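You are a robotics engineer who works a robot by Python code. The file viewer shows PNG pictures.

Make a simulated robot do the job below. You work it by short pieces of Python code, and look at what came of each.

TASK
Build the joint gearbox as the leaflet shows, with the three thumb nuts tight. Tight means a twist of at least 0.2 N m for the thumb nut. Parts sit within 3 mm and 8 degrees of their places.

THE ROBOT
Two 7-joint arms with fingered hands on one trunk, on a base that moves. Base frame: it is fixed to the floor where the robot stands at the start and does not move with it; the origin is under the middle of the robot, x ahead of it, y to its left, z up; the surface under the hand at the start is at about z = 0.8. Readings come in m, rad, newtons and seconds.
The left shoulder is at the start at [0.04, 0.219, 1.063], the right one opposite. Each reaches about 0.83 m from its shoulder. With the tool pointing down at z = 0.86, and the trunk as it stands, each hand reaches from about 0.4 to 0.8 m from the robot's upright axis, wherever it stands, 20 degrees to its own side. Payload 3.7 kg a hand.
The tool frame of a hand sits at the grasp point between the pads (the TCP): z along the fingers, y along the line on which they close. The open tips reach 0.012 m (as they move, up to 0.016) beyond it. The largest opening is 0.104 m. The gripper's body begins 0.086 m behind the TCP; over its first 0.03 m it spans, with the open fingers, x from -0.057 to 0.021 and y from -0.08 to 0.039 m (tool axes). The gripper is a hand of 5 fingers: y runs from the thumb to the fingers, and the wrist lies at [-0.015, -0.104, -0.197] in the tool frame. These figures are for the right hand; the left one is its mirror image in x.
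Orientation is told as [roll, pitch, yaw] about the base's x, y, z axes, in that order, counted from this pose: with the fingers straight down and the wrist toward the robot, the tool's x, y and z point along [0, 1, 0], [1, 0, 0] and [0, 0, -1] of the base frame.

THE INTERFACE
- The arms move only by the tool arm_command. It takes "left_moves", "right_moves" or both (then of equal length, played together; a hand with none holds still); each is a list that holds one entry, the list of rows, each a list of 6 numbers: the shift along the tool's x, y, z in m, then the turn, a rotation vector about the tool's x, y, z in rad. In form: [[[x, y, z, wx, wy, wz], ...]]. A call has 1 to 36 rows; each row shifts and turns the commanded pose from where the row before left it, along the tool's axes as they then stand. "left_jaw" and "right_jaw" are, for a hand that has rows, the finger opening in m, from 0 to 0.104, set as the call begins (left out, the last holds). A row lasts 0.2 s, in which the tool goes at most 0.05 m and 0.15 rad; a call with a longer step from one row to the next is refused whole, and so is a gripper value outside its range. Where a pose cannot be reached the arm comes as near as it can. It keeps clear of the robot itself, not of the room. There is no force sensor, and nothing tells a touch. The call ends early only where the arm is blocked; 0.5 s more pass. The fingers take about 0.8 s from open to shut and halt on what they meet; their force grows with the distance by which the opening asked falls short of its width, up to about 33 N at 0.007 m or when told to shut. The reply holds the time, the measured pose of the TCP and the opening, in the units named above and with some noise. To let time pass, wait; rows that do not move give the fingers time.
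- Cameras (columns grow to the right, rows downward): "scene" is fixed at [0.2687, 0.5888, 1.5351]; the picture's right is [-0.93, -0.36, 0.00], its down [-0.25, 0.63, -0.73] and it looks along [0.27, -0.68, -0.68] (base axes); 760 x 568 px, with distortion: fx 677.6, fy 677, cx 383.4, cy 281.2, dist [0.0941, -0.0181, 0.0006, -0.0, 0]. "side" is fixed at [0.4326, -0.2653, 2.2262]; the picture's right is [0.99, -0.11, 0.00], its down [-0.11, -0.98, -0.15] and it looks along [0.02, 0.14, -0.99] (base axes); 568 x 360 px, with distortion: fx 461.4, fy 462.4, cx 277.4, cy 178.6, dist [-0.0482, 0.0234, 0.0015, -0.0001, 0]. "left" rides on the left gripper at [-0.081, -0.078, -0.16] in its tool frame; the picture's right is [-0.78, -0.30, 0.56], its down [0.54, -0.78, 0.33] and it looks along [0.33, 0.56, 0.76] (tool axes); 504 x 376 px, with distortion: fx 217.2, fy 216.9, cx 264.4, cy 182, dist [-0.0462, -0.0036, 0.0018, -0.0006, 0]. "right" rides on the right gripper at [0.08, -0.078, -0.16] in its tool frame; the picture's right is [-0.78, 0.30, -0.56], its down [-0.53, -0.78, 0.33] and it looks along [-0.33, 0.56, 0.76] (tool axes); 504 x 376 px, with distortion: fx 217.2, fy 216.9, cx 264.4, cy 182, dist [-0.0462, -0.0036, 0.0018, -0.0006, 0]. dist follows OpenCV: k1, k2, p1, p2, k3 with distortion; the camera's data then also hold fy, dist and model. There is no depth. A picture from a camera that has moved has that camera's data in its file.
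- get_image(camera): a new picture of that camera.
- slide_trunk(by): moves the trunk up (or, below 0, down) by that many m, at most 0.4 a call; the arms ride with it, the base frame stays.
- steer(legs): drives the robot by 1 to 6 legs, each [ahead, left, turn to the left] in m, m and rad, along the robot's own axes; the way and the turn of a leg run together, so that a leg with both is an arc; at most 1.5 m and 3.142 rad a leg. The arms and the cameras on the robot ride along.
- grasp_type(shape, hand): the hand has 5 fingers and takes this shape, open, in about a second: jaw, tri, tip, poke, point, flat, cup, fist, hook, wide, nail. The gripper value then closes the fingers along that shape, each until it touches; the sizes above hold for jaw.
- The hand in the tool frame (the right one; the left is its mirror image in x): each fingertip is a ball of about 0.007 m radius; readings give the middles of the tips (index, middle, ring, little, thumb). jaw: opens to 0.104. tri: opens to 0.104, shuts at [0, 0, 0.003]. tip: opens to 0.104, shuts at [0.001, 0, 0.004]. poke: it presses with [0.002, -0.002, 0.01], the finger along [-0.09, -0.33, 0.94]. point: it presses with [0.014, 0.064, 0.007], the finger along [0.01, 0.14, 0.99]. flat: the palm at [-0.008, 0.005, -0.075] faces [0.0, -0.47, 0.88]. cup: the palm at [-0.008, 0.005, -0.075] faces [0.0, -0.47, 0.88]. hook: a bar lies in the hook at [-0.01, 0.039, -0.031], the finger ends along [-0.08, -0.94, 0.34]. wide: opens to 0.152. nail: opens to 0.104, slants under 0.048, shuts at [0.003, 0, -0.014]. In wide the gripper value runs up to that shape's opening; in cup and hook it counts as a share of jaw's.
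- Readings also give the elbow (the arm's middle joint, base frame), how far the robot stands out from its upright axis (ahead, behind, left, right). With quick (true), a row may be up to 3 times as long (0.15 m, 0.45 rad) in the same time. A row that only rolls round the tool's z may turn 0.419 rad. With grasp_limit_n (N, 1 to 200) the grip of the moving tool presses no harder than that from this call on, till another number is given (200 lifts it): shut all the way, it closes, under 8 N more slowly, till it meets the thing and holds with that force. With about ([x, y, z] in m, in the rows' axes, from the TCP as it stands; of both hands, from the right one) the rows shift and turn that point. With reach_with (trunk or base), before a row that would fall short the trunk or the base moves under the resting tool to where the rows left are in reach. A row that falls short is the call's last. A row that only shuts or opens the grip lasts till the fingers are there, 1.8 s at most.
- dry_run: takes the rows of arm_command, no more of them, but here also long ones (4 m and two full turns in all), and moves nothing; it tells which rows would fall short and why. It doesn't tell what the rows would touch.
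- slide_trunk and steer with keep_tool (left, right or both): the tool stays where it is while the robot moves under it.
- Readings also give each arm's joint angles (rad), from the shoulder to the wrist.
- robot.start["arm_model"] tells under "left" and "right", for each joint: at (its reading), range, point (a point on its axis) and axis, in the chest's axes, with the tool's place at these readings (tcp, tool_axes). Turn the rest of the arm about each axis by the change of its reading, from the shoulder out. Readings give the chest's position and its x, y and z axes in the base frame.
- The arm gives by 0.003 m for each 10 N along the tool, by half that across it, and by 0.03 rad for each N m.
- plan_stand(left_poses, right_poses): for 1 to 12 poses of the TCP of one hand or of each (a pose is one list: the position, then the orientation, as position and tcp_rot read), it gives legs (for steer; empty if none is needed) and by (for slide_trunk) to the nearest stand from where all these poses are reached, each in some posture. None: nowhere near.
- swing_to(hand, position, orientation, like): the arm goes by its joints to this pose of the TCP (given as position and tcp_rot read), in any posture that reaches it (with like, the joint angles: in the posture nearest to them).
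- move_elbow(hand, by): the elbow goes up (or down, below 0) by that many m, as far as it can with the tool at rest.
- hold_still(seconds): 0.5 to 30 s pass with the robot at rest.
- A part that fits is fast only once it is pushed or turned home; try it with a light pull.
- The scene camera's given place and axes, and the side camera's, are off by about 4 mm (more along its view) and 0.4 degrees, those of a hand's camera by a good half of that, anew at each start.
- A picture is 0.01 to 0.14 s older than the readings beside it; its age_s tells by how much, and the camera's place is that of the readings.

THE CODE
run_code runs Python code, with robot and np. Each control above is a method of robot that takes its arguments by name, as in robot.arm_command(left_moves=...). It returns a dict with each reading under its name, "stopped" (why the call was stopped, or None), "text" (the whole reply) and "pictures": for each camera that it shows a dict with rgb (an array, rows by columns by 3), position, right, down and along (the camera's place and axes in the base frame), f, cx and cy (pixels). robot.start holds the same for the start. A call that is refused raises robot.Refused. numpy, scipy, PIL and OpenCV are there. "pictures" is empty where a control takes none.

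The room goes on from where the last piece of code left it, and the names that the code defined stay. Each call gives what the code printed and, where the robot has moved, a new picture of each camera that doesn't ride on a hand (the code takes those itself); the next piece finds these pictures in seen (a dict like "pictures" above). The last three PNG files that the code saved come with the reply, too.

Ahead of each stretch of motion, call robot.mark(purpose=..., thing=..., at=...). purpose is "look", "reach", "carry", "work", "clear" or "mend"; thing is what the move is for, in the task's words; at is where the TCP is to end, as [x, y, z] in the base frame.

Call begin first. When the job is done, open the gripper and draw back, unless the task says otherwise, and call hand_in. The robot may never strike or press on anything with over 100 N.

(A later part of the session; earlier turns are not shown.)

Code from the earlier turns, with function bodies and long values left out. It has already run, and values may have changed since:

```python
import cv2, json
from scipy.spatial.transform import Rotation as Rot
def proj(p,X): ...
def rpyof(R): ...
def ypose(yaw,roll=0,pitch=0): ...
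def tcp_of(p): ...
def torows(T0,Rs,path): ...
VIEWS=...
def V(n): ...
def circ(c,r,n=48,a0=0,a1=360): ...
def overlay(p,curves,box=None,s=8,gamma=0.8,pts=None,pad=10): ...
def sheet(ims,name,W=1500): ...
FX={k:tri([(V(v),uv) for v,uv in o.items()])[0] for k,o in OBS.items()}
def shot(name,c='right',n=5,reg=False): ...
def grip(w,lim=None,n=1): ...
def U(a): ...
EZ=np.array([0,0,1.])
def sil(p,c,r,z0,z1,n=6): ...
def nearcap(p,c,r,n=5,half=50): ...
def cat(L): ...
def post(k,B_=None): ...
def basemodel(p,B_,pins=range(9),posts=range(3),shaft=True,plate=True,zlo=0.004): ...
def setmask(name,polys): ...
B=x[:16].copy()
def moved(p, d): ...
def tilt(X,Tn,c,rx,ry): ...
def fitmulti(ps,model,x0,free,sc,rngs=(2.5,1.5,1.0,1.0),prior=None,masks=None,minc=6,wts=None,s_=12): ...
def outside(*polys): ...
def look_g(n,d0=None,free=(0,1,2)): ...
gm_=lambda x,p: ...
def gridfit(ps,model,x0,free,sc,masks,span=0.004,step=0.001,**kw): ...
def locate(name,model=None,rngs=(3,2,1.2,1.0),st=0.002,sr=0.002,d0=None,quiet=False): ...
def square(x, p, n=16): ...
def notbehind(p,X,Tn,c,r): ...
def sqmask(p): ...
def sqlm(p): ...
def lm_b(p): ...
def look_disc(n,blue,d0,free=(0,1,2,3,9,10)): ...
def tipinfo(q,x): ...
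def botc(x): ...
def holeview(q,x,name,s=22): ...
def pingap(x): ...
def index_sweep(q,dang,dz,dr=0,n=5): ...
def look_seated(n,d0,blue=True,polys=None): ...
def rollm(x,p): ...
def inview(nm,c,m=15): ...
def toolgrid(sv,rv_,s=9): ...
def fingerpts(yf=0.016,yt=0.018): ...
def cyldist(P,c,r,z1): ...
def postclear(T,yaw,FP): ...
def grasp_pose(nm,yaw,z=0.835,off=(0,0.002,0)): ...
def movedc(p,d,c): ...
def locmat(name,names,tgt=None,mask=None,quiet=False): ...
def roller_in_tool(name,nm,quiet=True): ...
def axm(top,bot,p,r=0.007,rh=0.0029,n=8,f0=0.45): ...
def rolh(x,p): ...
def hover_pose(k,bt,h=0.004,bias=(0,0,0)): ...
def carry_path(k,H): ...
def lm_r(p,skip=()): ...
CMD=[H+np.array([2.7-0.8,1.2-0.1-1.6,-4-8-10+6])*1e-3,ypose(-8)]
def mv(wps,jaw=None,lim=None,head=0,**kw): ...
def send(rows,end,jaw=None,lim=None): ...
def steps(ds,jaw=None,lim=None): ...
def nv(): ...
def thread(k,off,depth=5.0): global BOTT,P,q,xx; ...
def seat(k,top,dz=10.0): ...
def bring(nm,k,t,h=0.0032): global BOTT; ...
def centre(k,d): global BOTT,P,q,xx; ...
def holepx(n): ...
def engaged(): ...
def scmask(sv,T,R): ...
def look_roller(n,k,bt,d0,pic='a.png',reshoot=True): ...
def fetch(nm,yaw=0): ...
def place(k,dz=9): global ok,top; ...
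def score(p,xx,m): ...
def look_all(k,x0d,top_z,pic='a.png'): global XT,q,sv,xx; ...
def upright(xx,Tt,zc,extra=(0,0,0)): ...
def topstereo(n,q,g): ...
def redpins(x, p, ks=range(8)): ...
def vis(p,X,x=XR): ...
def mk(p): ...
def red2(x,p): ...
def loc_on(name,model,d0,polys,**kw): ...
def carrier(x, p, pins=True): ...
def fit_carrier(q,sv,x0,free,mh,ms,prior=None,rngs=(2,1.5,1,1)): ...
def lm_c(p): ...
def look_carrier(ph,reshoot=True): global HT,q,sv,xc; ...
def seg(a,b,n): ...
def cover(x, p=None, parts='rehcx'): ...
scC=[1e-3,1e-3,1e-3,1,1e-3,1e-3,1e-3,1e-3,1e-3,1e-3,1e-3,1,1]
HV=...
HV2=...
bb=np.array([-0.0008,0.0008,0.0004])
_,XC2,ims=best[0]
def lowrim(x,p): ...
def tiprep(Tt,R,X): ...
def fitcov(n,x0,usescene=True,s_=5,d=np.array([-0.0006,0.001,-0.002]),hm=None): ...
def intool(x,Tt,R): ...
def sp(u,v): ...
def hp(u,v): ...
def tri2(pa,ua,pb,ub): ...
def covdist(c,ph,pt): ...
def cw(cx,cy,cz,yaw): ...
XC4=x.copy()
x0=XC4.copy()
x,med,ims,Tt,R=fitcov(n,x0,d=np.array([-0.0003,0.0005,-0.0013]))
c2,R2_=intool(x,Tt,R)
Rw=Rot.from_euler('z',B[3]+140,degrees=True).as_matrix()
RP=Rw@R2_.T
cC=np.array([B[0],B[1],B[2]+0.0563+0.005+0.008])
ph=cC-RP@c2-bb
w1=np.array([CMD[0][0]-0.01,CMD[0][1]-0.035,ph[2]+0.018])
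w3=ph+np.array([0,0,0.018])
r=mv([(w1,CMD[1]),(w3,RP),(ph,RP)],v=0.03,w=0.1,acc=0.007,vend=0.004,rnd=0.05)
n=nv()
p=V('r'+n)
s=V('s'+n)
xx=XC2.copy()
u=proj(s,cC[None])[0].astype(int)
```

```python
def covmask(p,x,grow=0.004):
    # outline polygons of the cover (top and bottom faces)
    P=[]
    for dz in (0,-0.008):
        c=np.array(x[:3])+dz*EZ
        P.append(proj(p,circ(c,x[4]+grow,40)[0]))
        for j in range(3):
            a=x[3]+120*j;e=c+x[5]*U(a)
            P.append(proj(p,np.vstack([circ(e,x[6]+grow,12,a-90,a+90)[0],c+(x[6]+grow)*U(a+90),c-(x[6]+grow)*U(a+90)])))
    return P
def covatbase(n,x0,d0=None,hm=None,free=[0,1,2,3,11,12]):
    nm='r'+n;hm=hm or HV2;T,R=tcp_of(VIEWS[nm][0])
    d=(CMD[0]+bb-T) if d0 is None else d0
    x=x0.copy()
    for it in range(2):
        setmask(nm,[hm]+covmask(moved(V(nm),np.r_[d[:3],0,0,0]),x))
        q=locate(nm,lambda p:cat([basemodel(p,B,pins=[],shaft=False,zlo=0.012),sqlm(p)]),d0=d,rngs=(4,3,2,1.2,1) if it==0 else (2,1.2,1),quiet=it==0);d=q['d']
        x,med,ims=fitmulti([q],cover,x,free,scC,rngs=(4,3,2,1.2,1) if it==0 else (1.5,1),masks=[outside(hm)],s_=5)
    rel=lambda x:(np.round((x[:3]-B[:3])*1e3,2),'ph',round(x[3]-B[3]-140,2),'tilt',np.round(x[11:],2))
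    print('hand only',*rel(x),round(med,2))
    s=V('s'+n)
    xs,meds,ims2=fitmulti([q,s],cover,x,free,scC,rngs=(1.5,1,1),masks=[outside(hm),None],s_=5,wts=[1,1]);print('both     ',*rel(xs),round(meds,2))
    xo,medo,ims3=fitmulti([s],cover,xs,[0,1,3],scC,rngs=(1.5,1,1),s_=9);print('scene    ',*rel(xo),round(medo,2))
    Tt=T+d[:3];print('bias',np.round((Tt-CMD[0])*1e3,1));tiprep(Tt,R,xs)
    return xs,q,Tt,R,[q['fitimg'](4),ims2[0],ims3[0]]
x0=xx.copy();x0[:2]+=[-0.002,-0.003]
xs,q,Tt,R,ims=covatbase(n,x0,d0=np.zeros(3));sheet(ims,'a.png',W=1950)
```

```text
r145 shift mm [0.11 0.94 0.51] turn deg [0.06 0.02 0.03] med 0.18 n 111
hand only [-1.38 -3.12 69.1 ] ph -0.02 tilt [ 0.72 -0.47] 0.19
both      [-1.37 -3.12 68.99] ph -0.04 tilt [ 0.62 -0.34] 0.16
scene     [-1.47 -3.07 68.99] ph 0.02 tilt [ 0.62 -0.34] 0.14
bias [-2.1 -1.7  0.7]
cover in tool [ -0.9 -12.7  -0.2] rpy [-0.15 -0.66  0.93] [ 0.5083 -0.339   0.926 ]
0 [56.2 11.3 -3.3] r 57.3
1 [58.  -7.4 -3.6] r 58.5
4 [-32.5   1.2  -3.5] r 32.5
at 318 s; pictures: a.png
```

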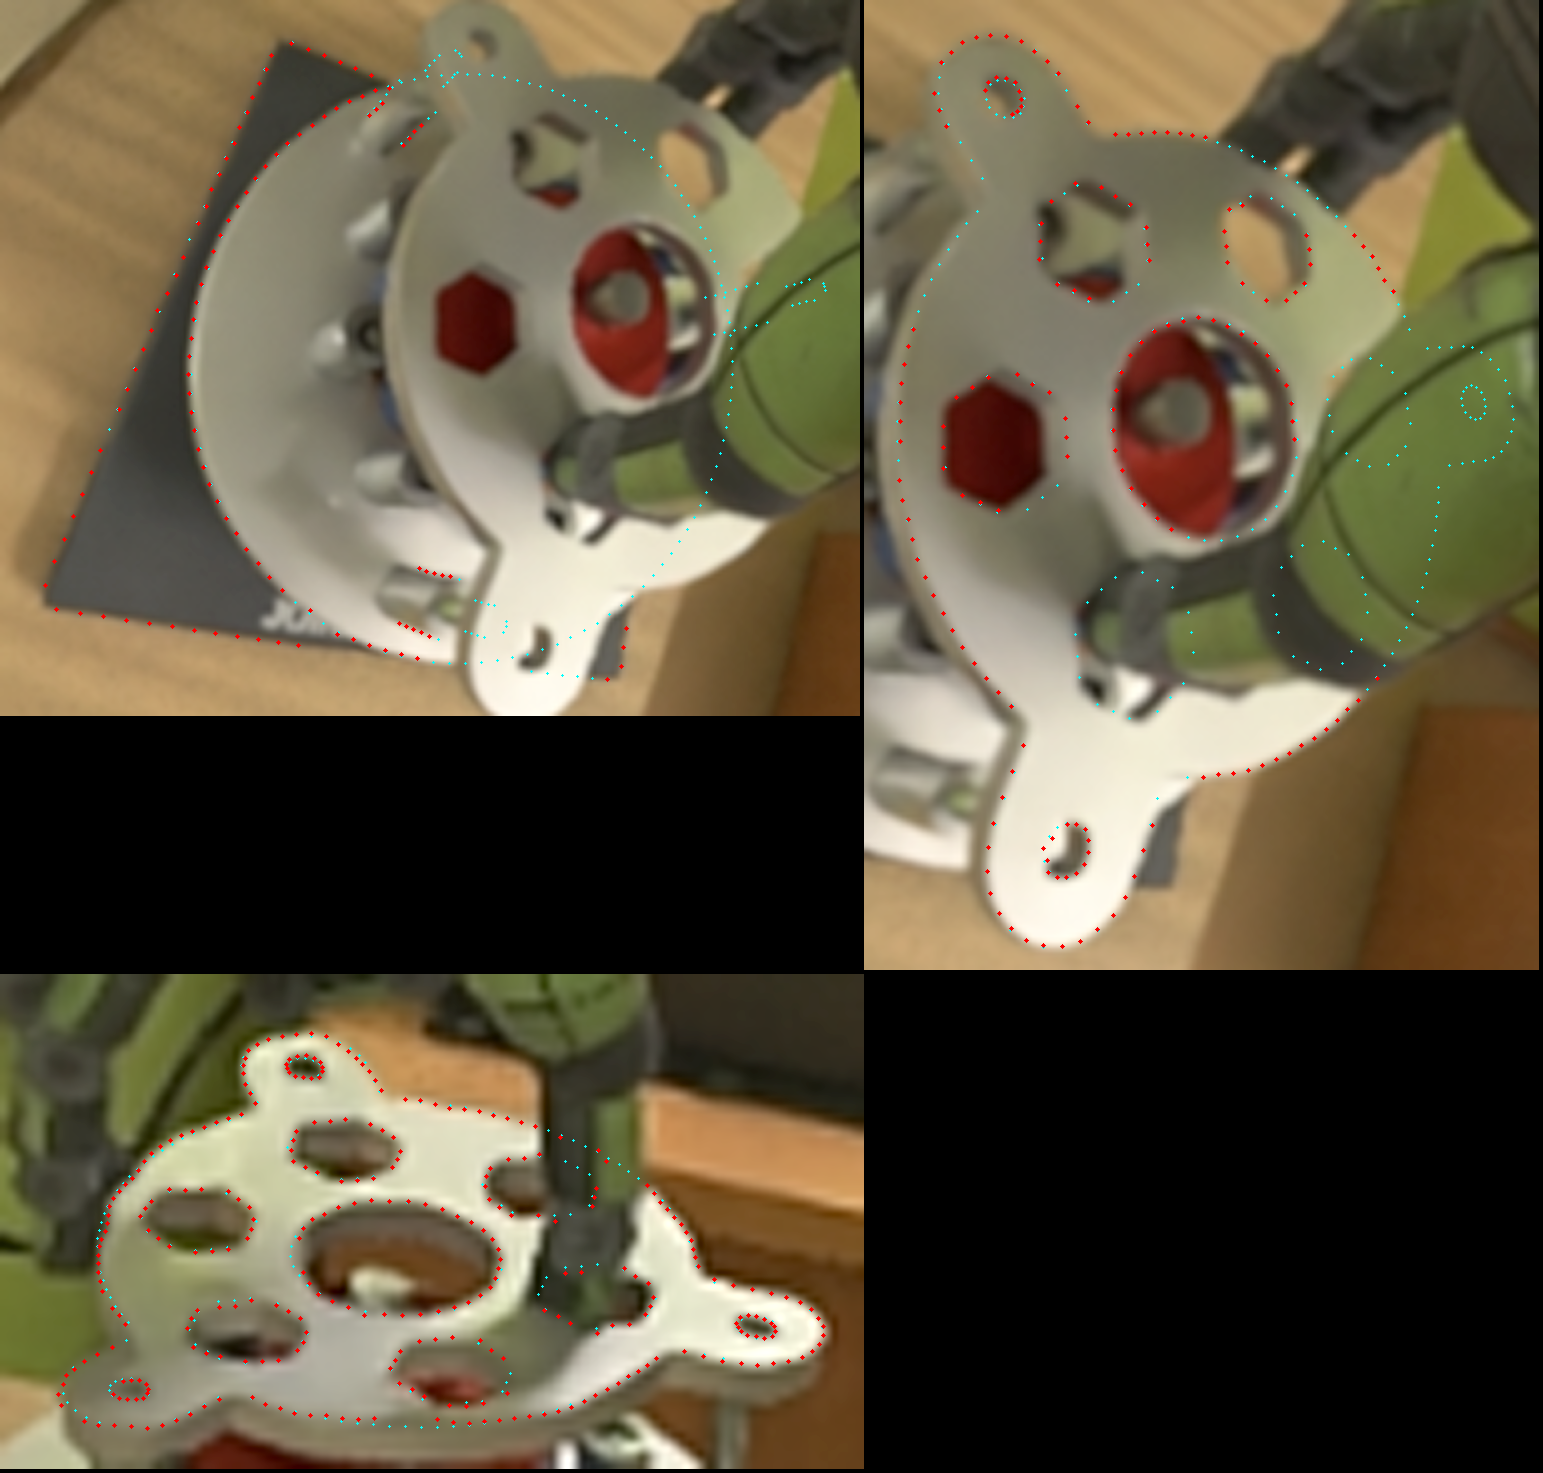

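```python
r=steps([(1.0,2.2,-1.0),(0.5,0.8,-1.6)])
n=nv();shot('r'+n,'right',3);shot('s'+n,'scene',3)
x0=xs.copy();x0[:3]+=[0.0014,0.003,-0.0026]
xs,q,Tt,R,ims=covatbase(n,x0);sheet(ims,'a.png',W=1950)
```

```text
t 318.5 2 rows [ 0.5089 -0.3379  0.9252] rpy [-0.06 -0.78  0.8 ] err mm [-3.  -3.6  2.4] w 0.0743 stopped None j [2.183, 1.719, -1.913, 1.993, -1.826, 1.253, -2.686]
r146 shift mm [ 0.98  1.85 -0.77] turn deg [0.06 0.04 0.06] med 0.24 n 104
hand only [ 0.26 -0.03 67.42] ph -0.07 tilt [ 0.77 -0.51] 0.21
both      [ 0.41 -0.06 66.9 ] ph -0.0 tilt [ 0.59 -0.39] 0.18
scene     [ 0.37  0.11 66.9 ] ph 0.05 tilt [ 0.59 -0.39] 0.15
bias [-2.  -1.7  1.6]
cover in tool [ -0.9 -12.6   0.2] rpy [-0.06 -0.78  0.8 ] [ 0.5099 -0.336   0.9244]
0 [56.1 11.2 -2.7] r 57.2
1 [57.8 -7.5 -3.1] r 58.3
4 [-32.6   1.2  -3.1] r 32.6
at 318 s; pictures: scene, side, a.png
```

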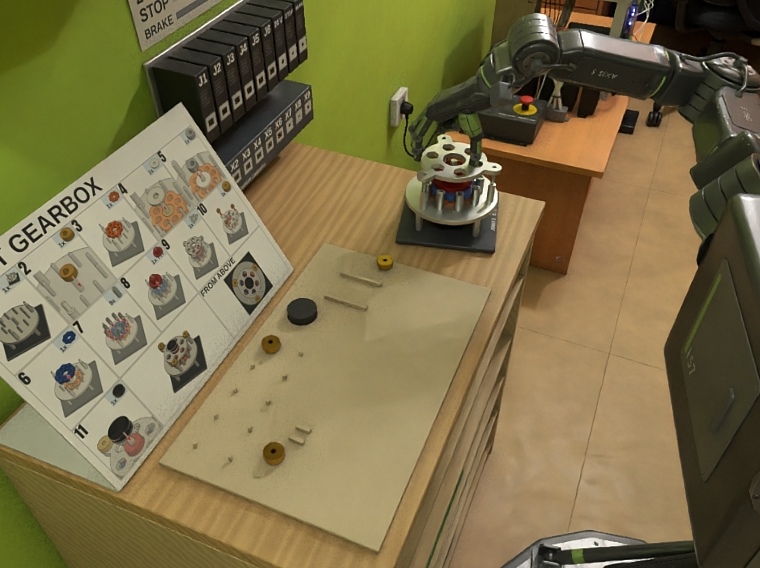

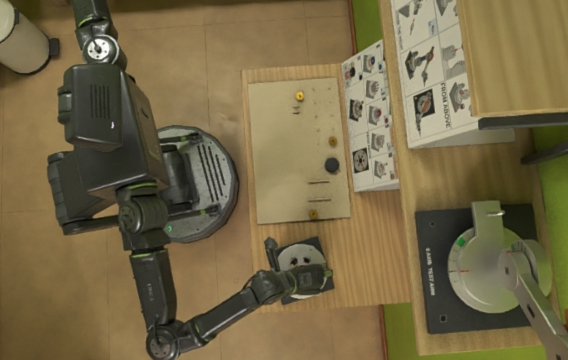

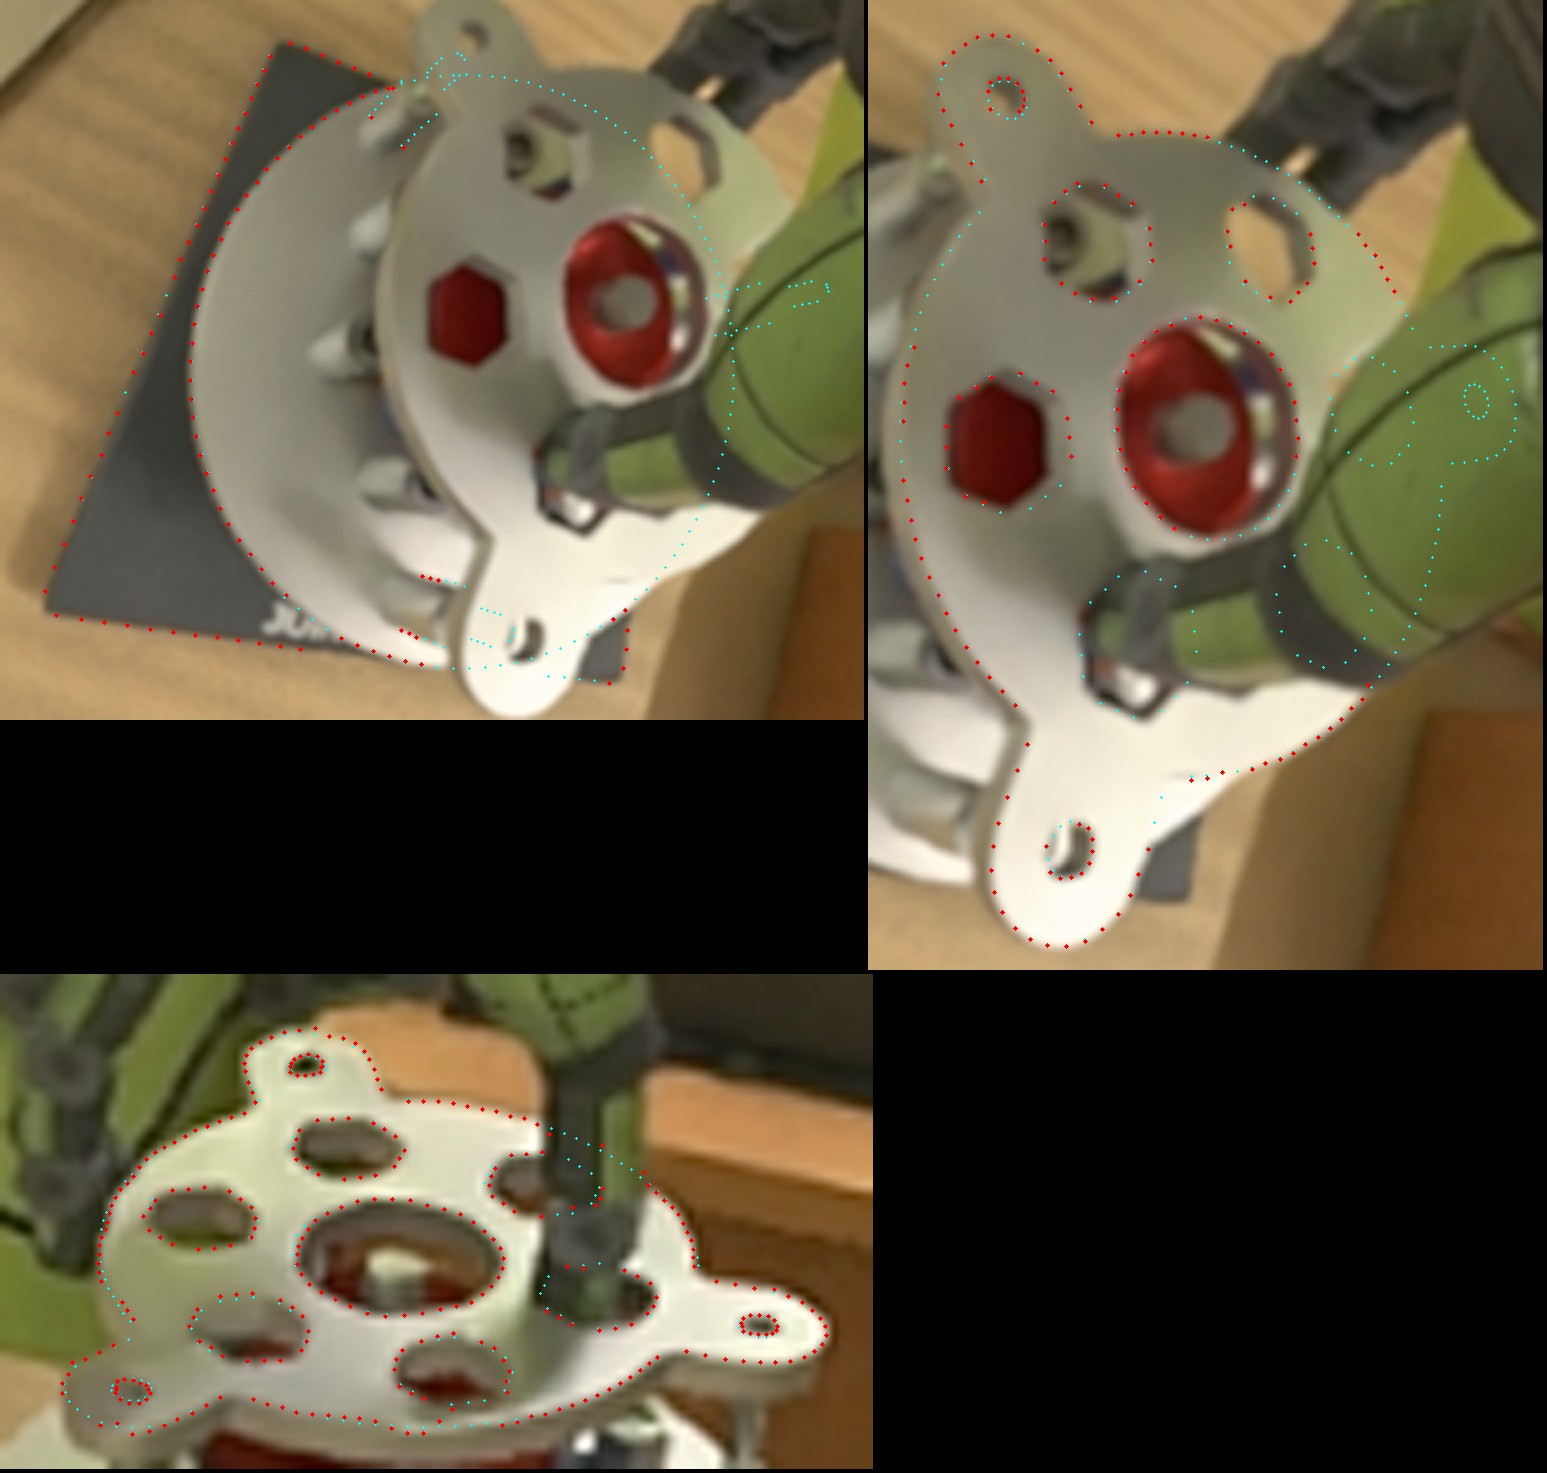

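```python
r=steps([(0,0,-1.5),(0,0,-1.5),(0,0,-2),(0,0,-2),(0,0,-2)])
n=nv();shot('r'+n,'right',3);shot('s'+n,'scene',3)
x0=xs.copy();x0[:3]+=[0,0,-0.009]
xs,q,Tt,R,ims=covatbase(n,x0);sheet(ims,'a.png',W=1950)
```

```text
t 319.7 5 rows [ 0.5093 -0.3353  0.9205] rpy [-0.22 -1.23  0.77] err mm [-2.6 -1.   6.8] w 0.0742 stopped None j [2.169, 1.726, -1.92, 2.002, -1.84, 1.229, -2.679]
r147 shift mm [ 0.84  0.64 -1.12] turn deg [0.08 0.05 0.07] med 0.23 n 103
hand only [ 0.31  1.03 63.23] ph 0.54 tilt [ 0.11 -1.28] 0.19
both      [ 0.31  1.03 63.12] ph 0.47 tilt [ 0.07 -1.1 ] 0.16
scene     [ 0.27  1.07 63.12] ph 0.52 tilt [ 0.07 -1.1 ] 0.14
bias [-1.7 -0.3  5.7]
cover in tool [ -1.2 -12.9  -1.1] rpy [-0.22 -1.23  0.77] [ 0.5102 -0.3346  0.9194]
0 [56.5 11.5 -3.6] r 57.6
1 [57.1 -7.3 -3.6] r 57.6
4 [-32.5  -0.8  -4.9] r 32.5
at 320 s; pictures: scene, side, a.png
```

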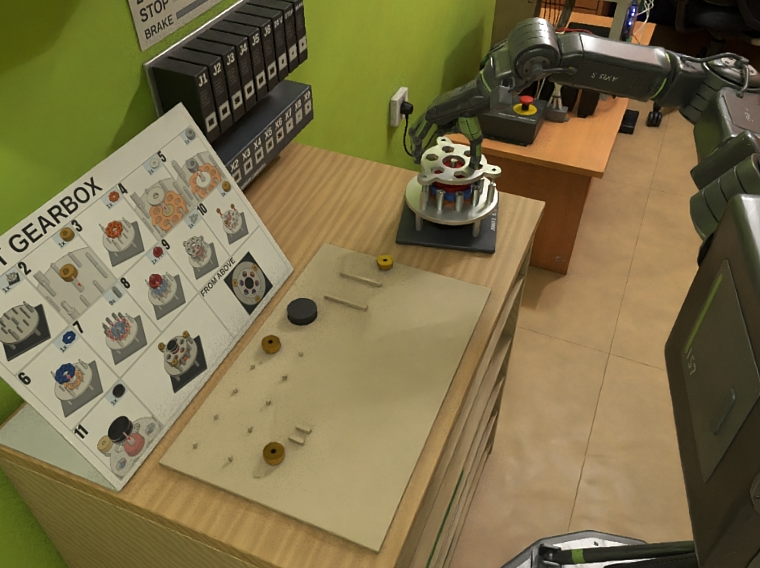

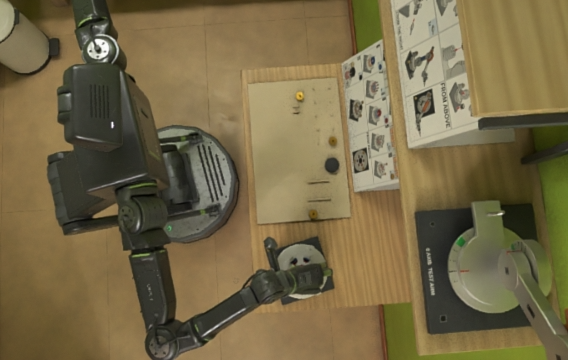

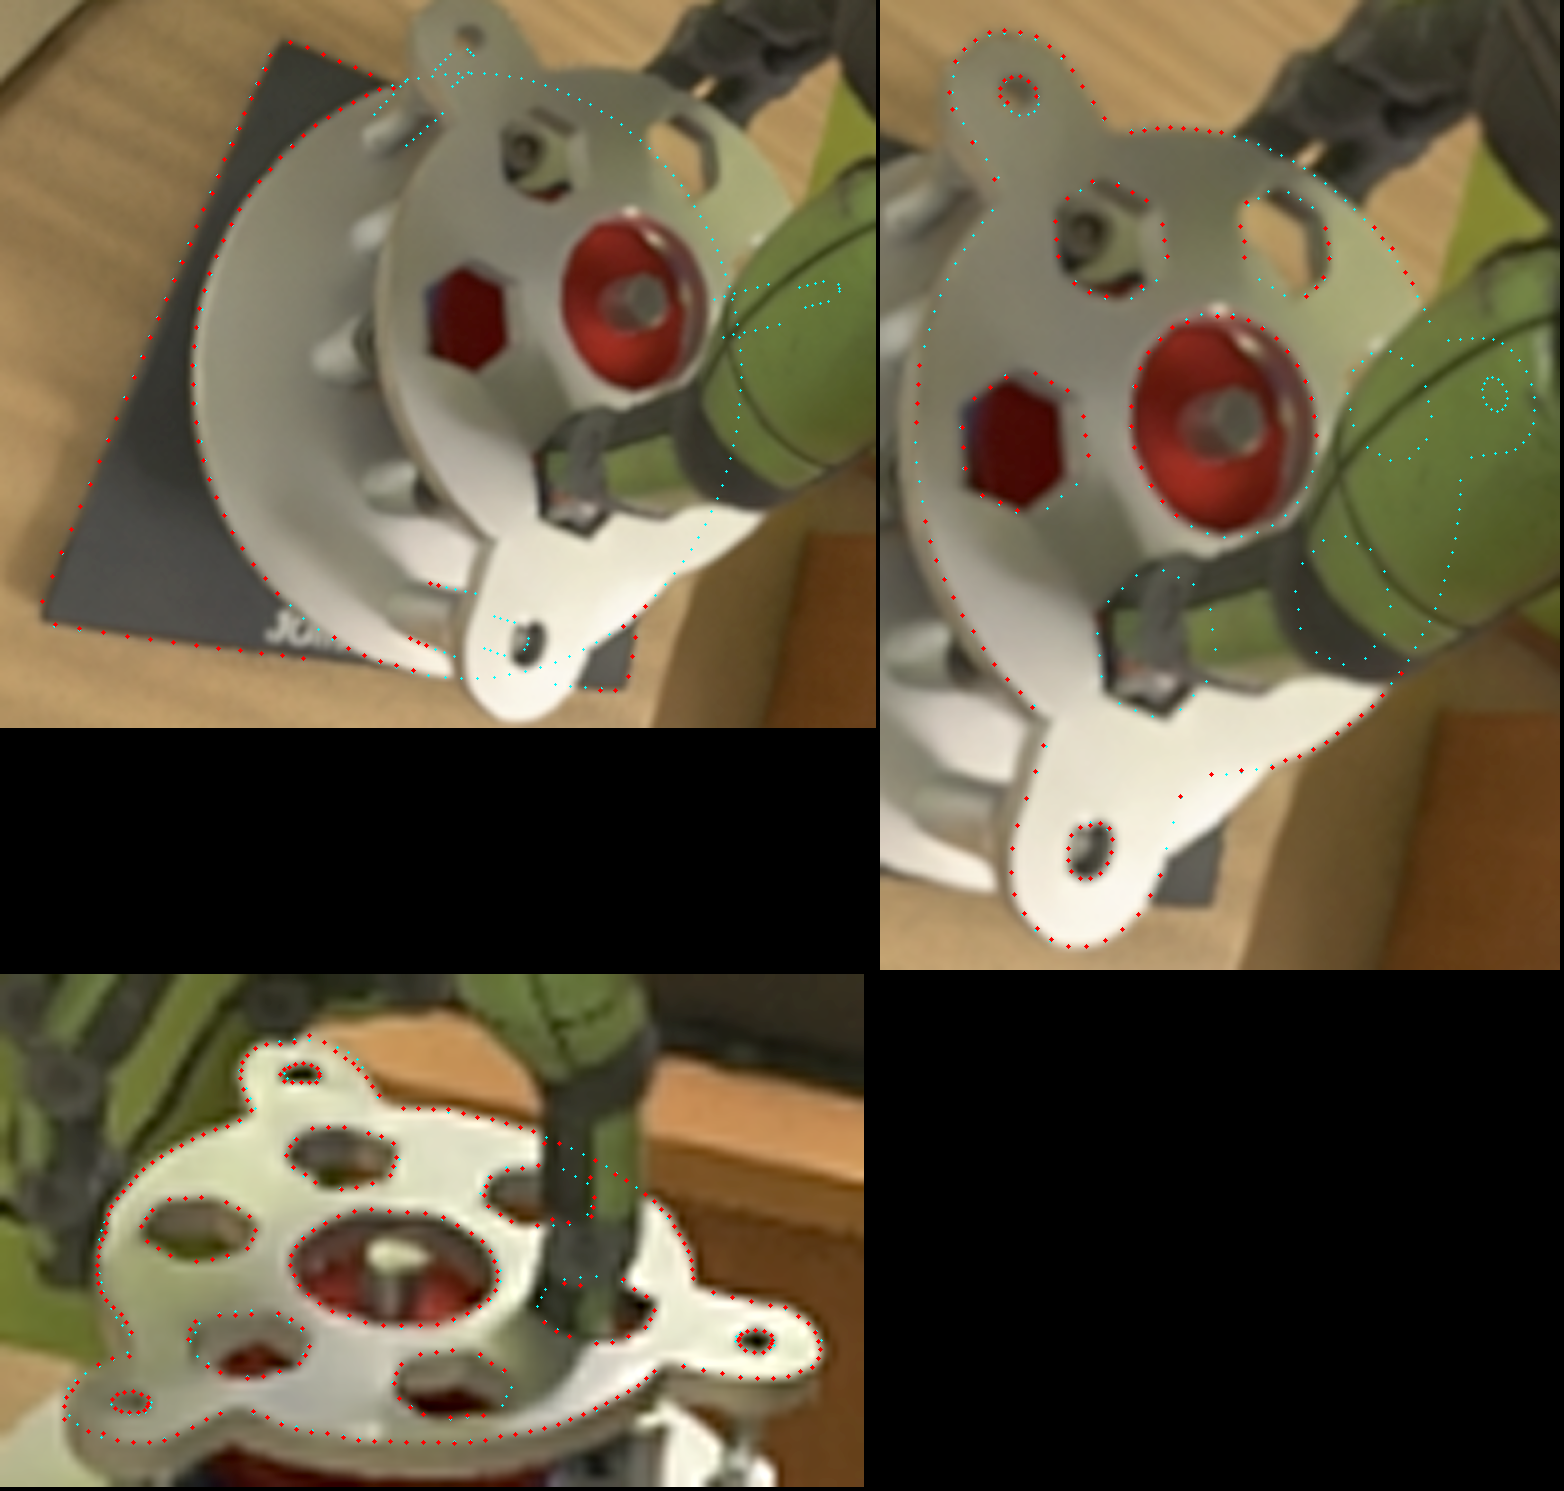

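```python
Rn=Rot.from_euler('z',-0.45,degrees=True).as_matrix()@CMD[1]
P0=CMD[0].copy()
path=[(P0+np.array([0,0,0.0032]),CMD[1]),(P0+np.array([-0.0001,-0.0011,0.0040]),Rn),(P0+np.array([-0.0001,-0.0013,0.0030]),Rn),(P0+np.array([-0.0001,-0.0013,0.0015]),Rn),(P0+np.array([-0.0001,-0.0013,0.0]),Rn)]
r=send(torows(CMD[0],CMD[1],path),path[-1])
n=nv();shot('r'+n,'right',3);shot('s'+n,'scene',3)
x0=xs.copy();x0[:3]+=[0,-0.0005,-0.002]
xs,q,Tt,R,ims=covatbase(n,x0);sheet(ims,'a.png',W=1950)
```

```text
t 321.9 5 rows [ 0.5099 -0.3359  0.9159] rpy [-0.32 -0.68  0.37] err mm [-1.9 -0.3  2.1] w 0.0759 stopped None j [2.157, 1.723, -1.922, 2.002, -1.848, 1.227, -2.667]
r148 shift mm [ 0.61  0.06 -1.5 ] turn deg [0.08 0.02 0.04] med 0.21 n 101
hand only [ 0.62  0.24 57.09] ph -0.25 tilt [-1.09 -0.06] 0.22
both      [ 0.54  0.21 57.11] ph -0.19 tilt [-1.02 -0.16] 0.17
scene     [ 0.39  0.2  57.11] ph -0.08 tilt [-1.02 -0.16] 0.13
bias [-1.3 -0.3  0.6]
cover in tool [ -0.9 -13.1   0. ] rpy [-0.32 -0.68  0.37] [ 0.5105 -0.3359  0.9144]
0 [56.6 10.7 -3.1] r 57.6
1 [57.2 -8.1 -3. ] r 57.7
4 [-31.8   0.4  -3.6] r 31.8
at 322 s; pictures: scene, side, a.png
```

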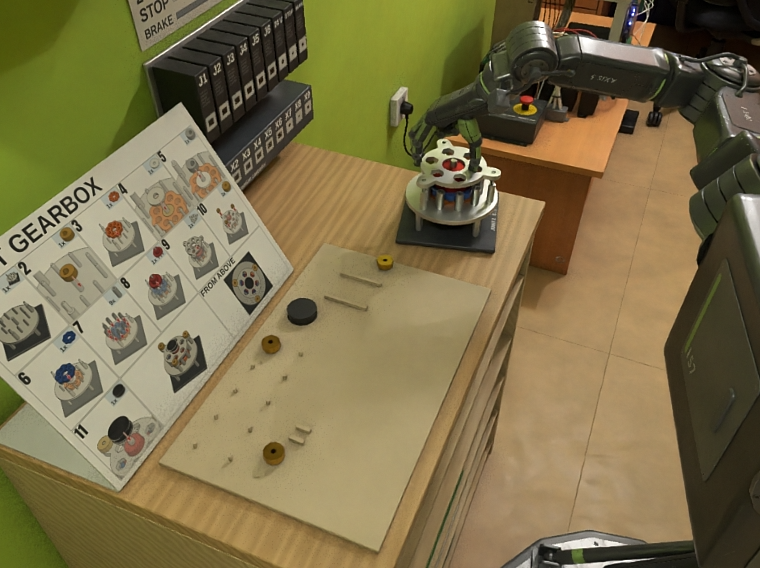

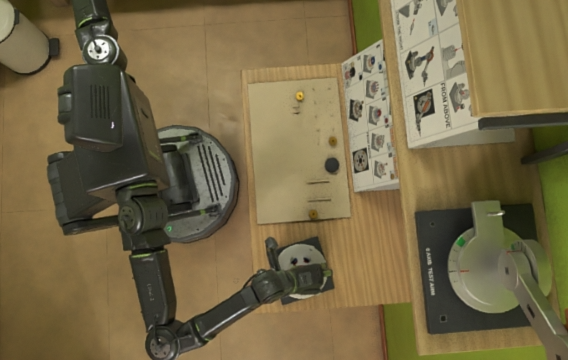

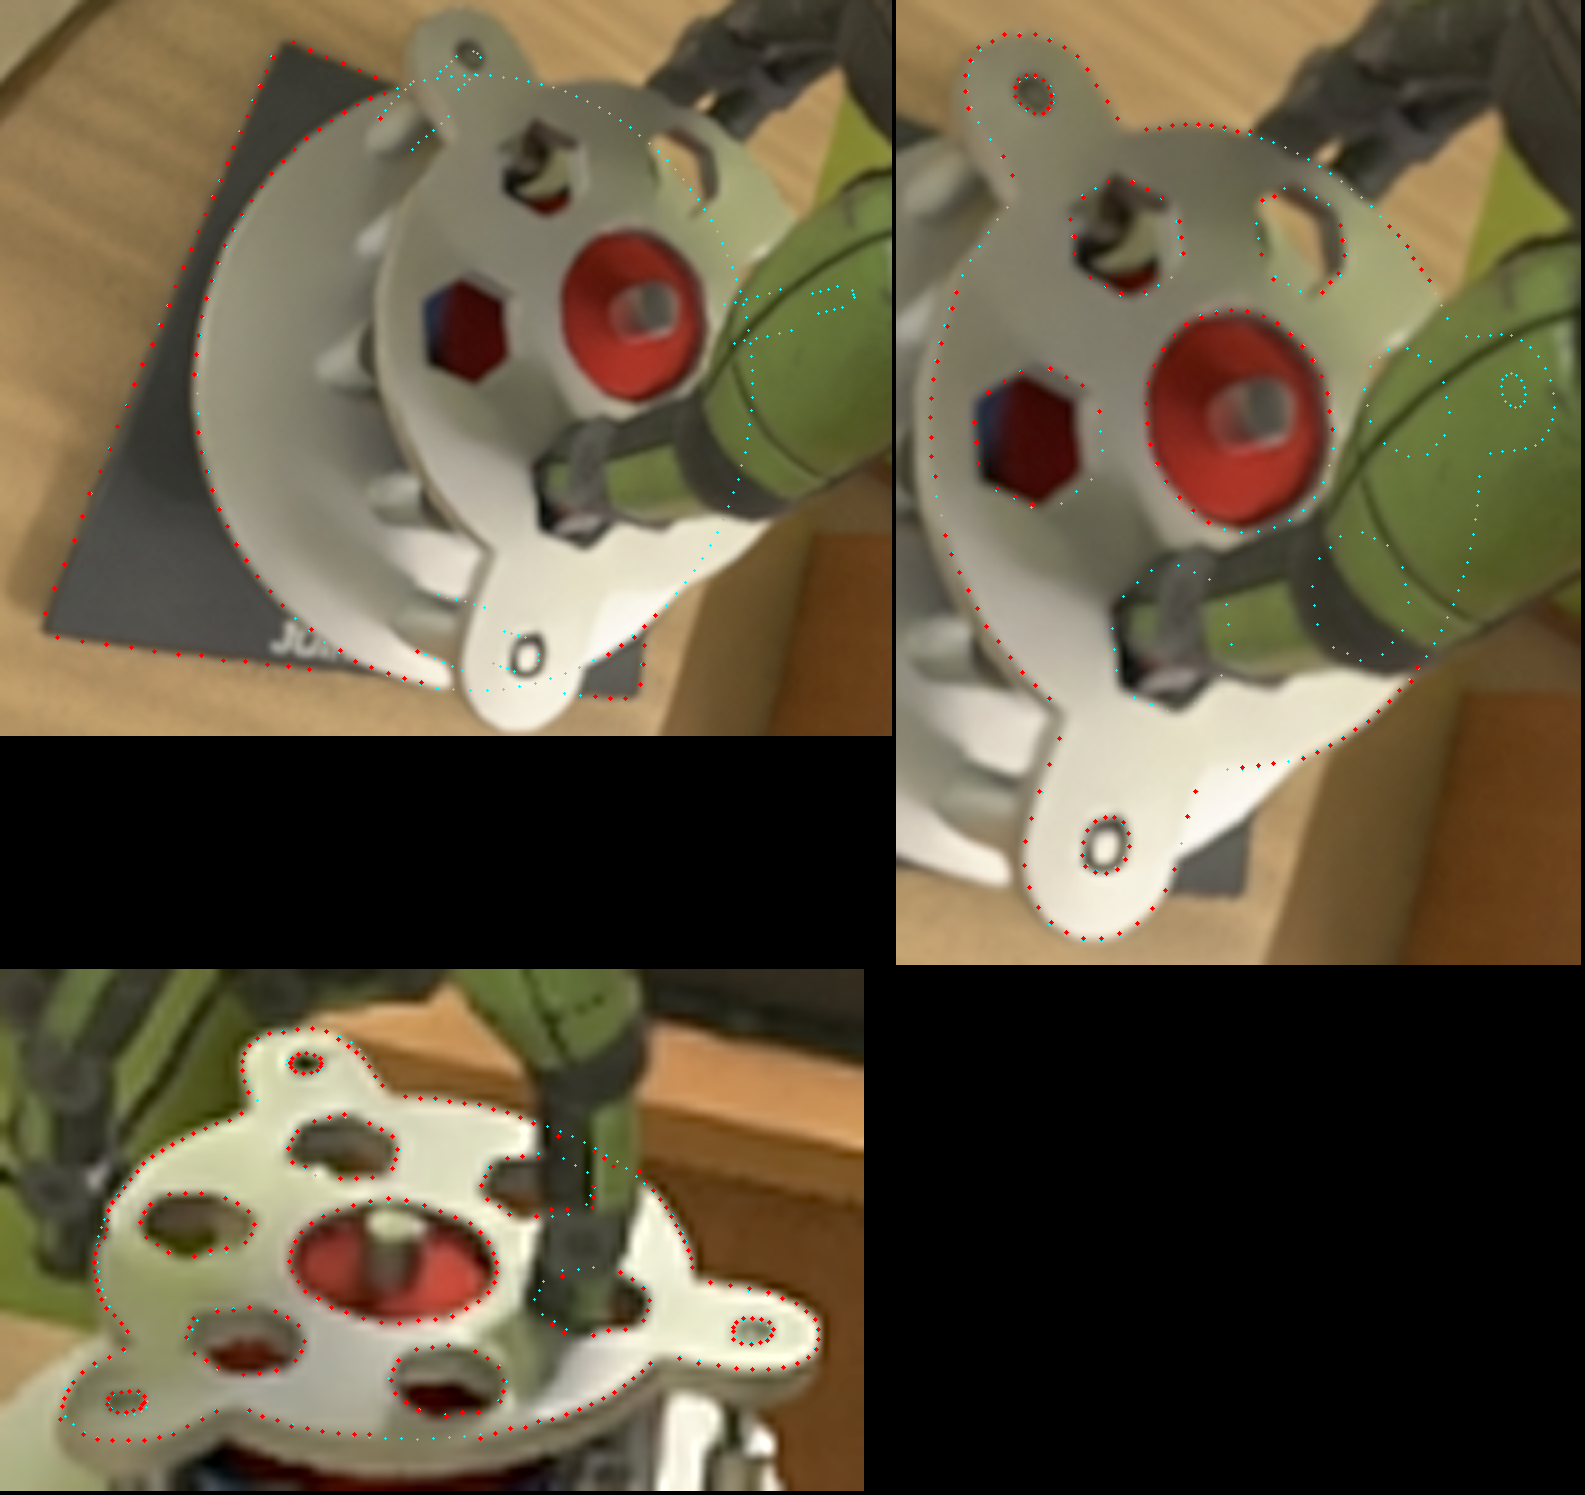

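```python
r=steps([(0,0,-2),(0,0,-3.5),(0,0,-3.5),(0,0,-3),(0,0,-1.8)])
n=nv();shot('r'+n,'right',3);shot('s'+n,'scene',3)
x0=xs.copy();x0[:3]+=[0,0,-0.0136]
xs,q,Tt,R,ims=covatbase(n,x0);sheet(ims,'a.png',W=1950)
```

```text
t 323.4 5 rows [ 0.5099 -0.3354  0.9003] rpy [-0.16 -0.64  0.49] err mm [-1.9  0.2  0.4] w 0.0728 stopped None j [2.152, 1.731, -1.962, 2.007, -1.873, 1.189, -2.656]
r149 shift mm [ 1.29 -0.08 -0.14] turn deg [0.06 0.01 0.01] med 0.17 n 102
hand only [ 0.83  0.23 43.64] ph -0.2 tilt [-0.51  0.34] 0.24
both      [ 0.65  0.11 43.67] ph -0.08 tilt [-0.1  -0.03] 0.22
scene     [ 0.48 -0.06 43.67] ph 0.01 tilt [-0.1  -0.03] 0.17
bias [-0.6  0.1  0.2]
cover in tool [ -1.3 -13.6  -0.8] rpy [-0.16 -0.64  0.49] [ 0.5112 -0.3355  0.9002]
0 [57.8  9.8 -3.6] r 58.6
1 [57.7 -7.5 -3.9] r 58.2
4 [-33.2   0.5  -4.5] r 33.2
at 323 s; pictures: scene, side, a.png
```

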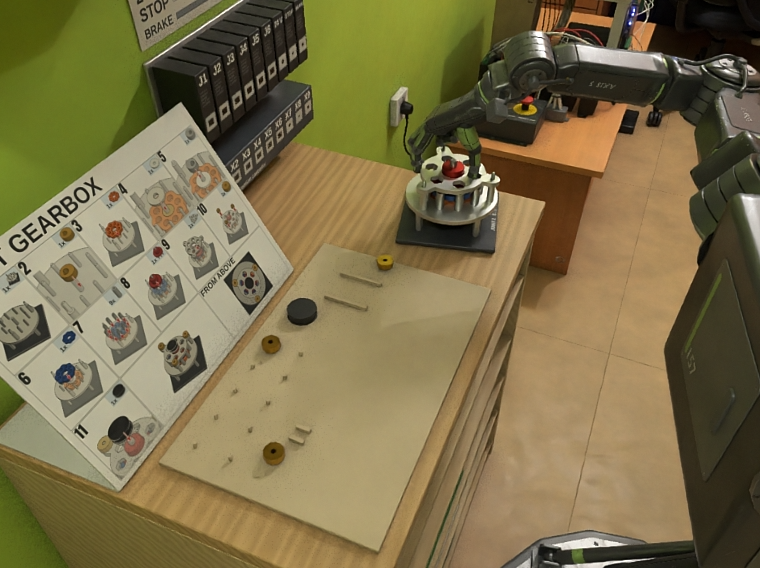

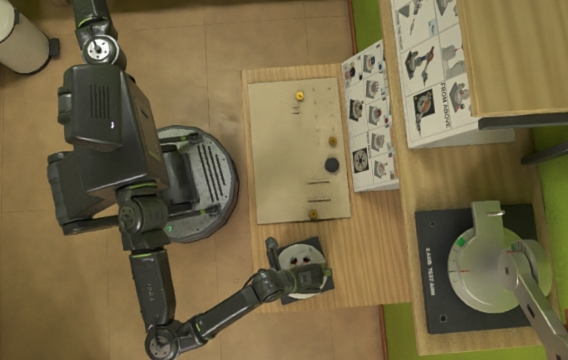

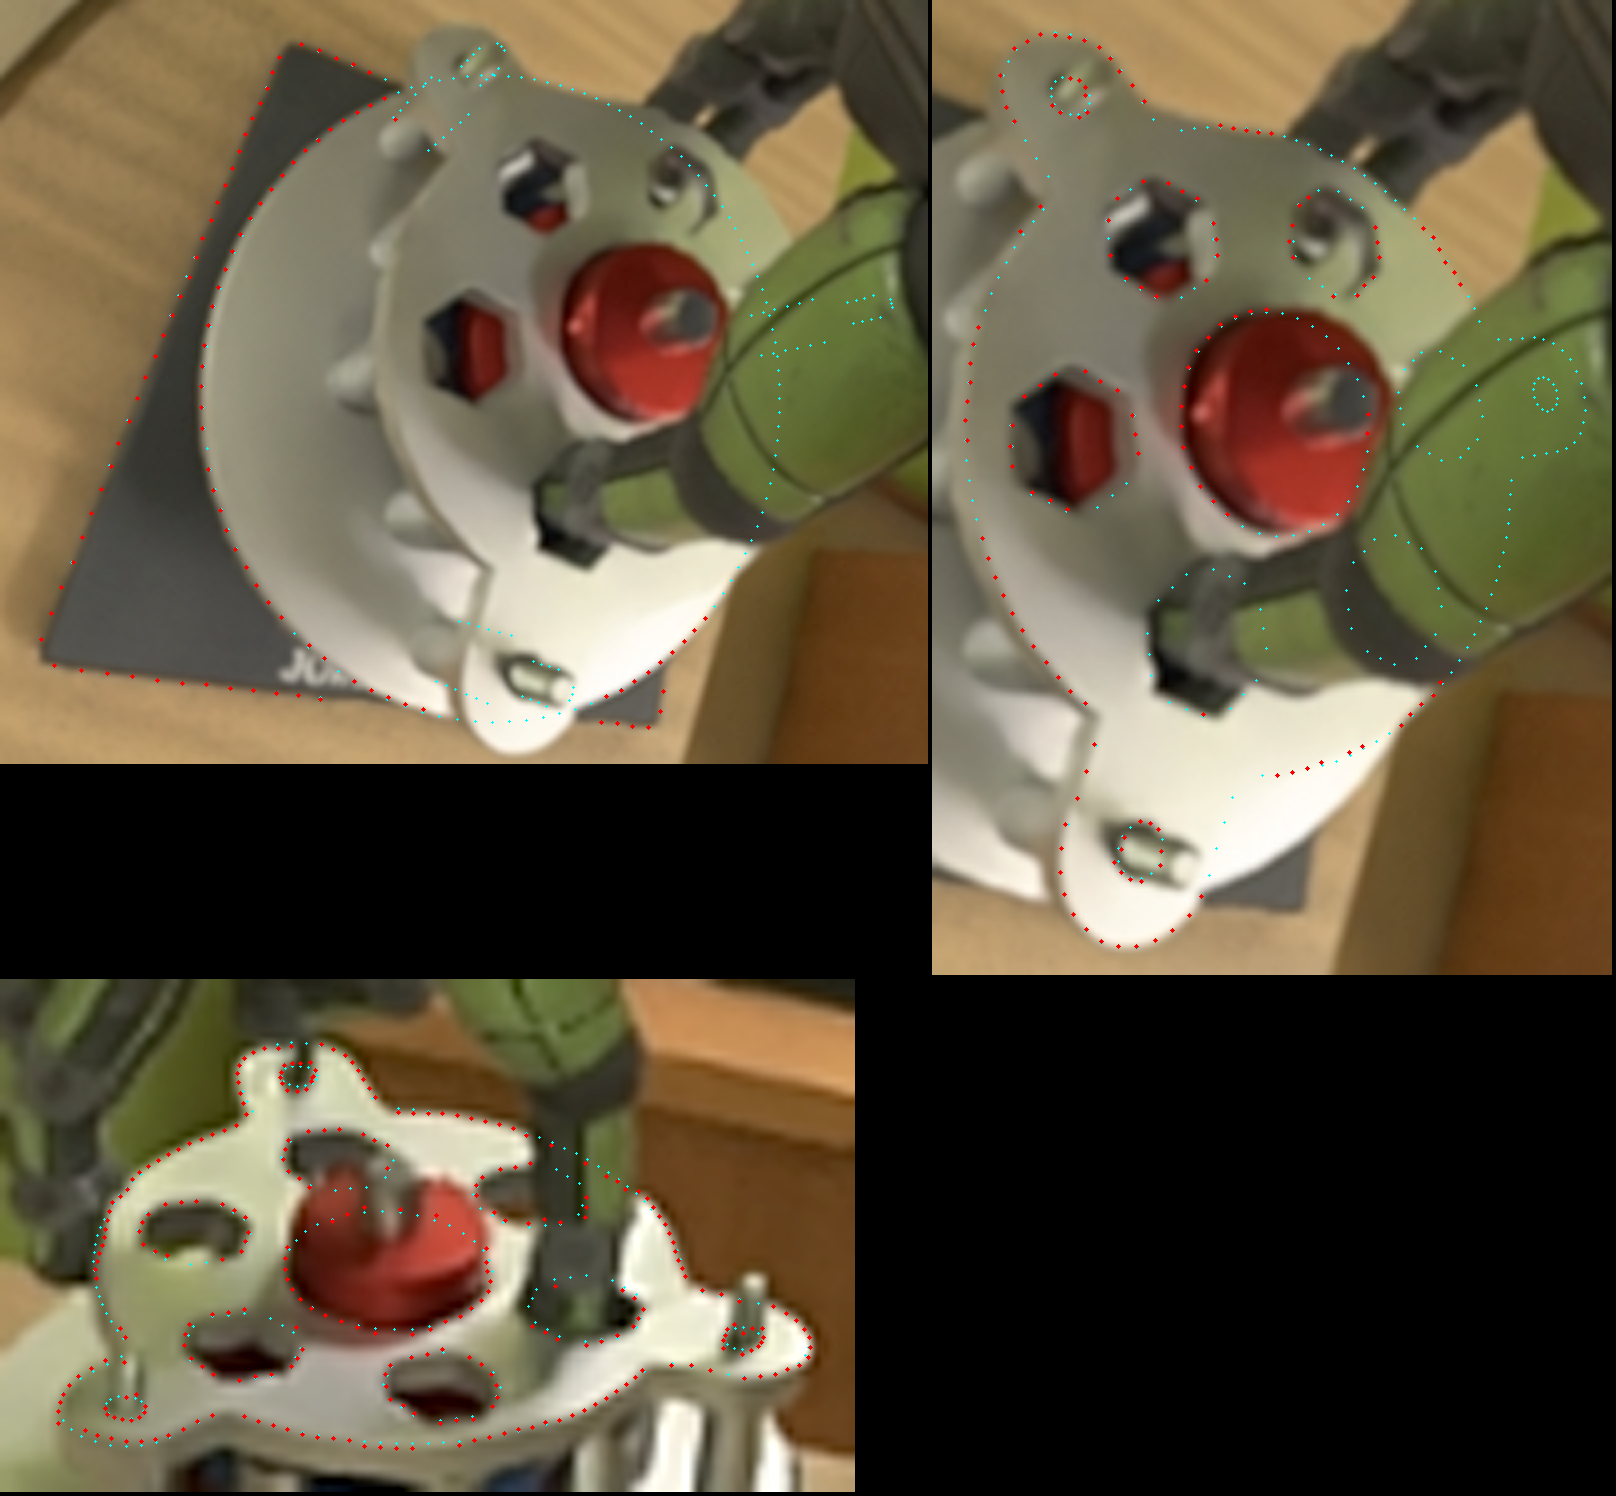

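```python
XCV=xs.copy()
def nut(x,p,bottom=True):
    # x: top centre xyz, R, H, rhole, rx, ry
    c=np.array(x[:3]);L=[circ(c,x[3],32),circ(c,x[5],10),sil(p,c,x[3],c[2]-x[4]+0.002,c[2]-0.002,5)]
    if bottom: L.append(nearcap(p,c-EZ*x[4],x[3],14,70))
    return tilt(*cat(L),c,x[6],x[7])
scN=[.001]*6+[1,1]
VIEWS['r138'][0]['_c']={};setmask('r138',[HV2])
q138=locate('r138',lambda p:cat([basemodel(p,B,pins=[],shaft=False,zlo=0.012),sqlm(p)]),d0=np.zeros(3))
s=V('s'+n);NUT={}
x,med,ims=fitmulti([q138,V('s138')],nut,np.r_[0.5555,-0.1738,0.8207,0.013,0.014,0.003,0,0],[0,1,2,3,4,5],scN,s_=14);print(np.round(x*1e3,2),med);NUT[3]=x
for k in (1,2):
    x0=NUT[3].copy();x0[:2]=FX['nut%d'%k][:2]
    x,med,im=fitmulti([s],nut,x0,[0,1],scN,s_=14);print(k,np.round(x*1e3,2),med);NUT[k]=x;ims+=im
x,med,im=fitmulti([s],nut,NUT[3],[0,1],scN,s_=14);print(3,np.round(x*1e3,2),med);ims+=im
ims.append(cv2.resize(VIEWS['r143'][0]['rgb'][250:310,300:360],None,fx=10,fy=10,interpolation=cv2.INTER_CUBIC))
sheet(ims,'a.png',W=1950)
def longrows(T0,Rs,poses): return torows(T0,Rs,poses)
for k in range(3):
    c=post(k)+EZ*0.058
    for y0 in (20,15,10,5,0):
        rows=longrows(CMD[0],CMD[1],[(c+EZ*0.02,ypose(y0)),(c,ypose(y0))])
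        d=robot.dry_run(right_moves=[rows])
        if d['text'].startswith('every row'): break
    ys=list(range(y0,-330,-15))
    rows=longrows(CMD[0],CMD[1],[(c+EZ*0.02,ypose(y0))]+[(c,ypose(y)) for y in ys])
    print(k,y0,ys,robot.dry_run(right_moves=[rows])['text'][:700])
```

```text
r138 shift mm [-0.06  0.48 -0.38] turn deg [ 0.04 -0.03  0.03] med 0.18 n 194
[ 555.26 -173.79  820.57   12.85   12.5     2.73    0.      0.  ] 0.19640556699412032
1 [557.31 202.39 820.57  12.85  12.5    2.73   0.     0.  ] 0.21182865792052552
2 [644.09  46.78 820.57  12.85  12.5    2.73   0.     0.  ] 0.15693404783390313
3 [ 555.54 -173.96  820.57   12.85   12.5     2.73    0.      0.  ] 0.2217372603383235
0 5 [5, -10, -25, -40, -55, -70, -85, -100, -115, -130, -145, -160, -175, -190, -205, -220, -235, -250, -265, -280, -295, -310, -325] every row is in reach
right fingertips at the last pose, as now bent (base frame): [[0.561, -0.36, 0.913], [0.571, -0.374, 0.913], [0.541, -0.414, 0.982], [0.547, -0.425, 0.987], [0.492, -0.419, 0.914]]
1 20 [20, 5, -10, -25, -40, -55, -70, -85, -100, -115, -130, -145, -160, -175, -190, -205, -220, -235, -250, -265, -280, -295, -310, -325] every row is in reach
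right fingertips at the last pose, as now bent (base frame): [[0.558, -0.245, 0.912], [0.568, -0.259, 0.912], [0.538, -0.3, 0.982], [0.544, -0.31, 0.987], [0.49, -0.304, 0.914]]
2 10 [10, -5, -20, -35, -50, -65, -80, -95, -110, -125, -140, -155, -170, -185, -200, -215, -230, -245, -260, -275, -290, -305, -320] every row is in reach
right fingertips at the last pose, as now bent (base frame): [[0.458, -0.303, 0.913], [0.469, -0.316, 0.913], [0.442, -0.358, 0.982], [0.449, -0.368, 0.987], [0.395, -0.367, 0.914]]
at 323 s; pictures: scene, side, a.png
```

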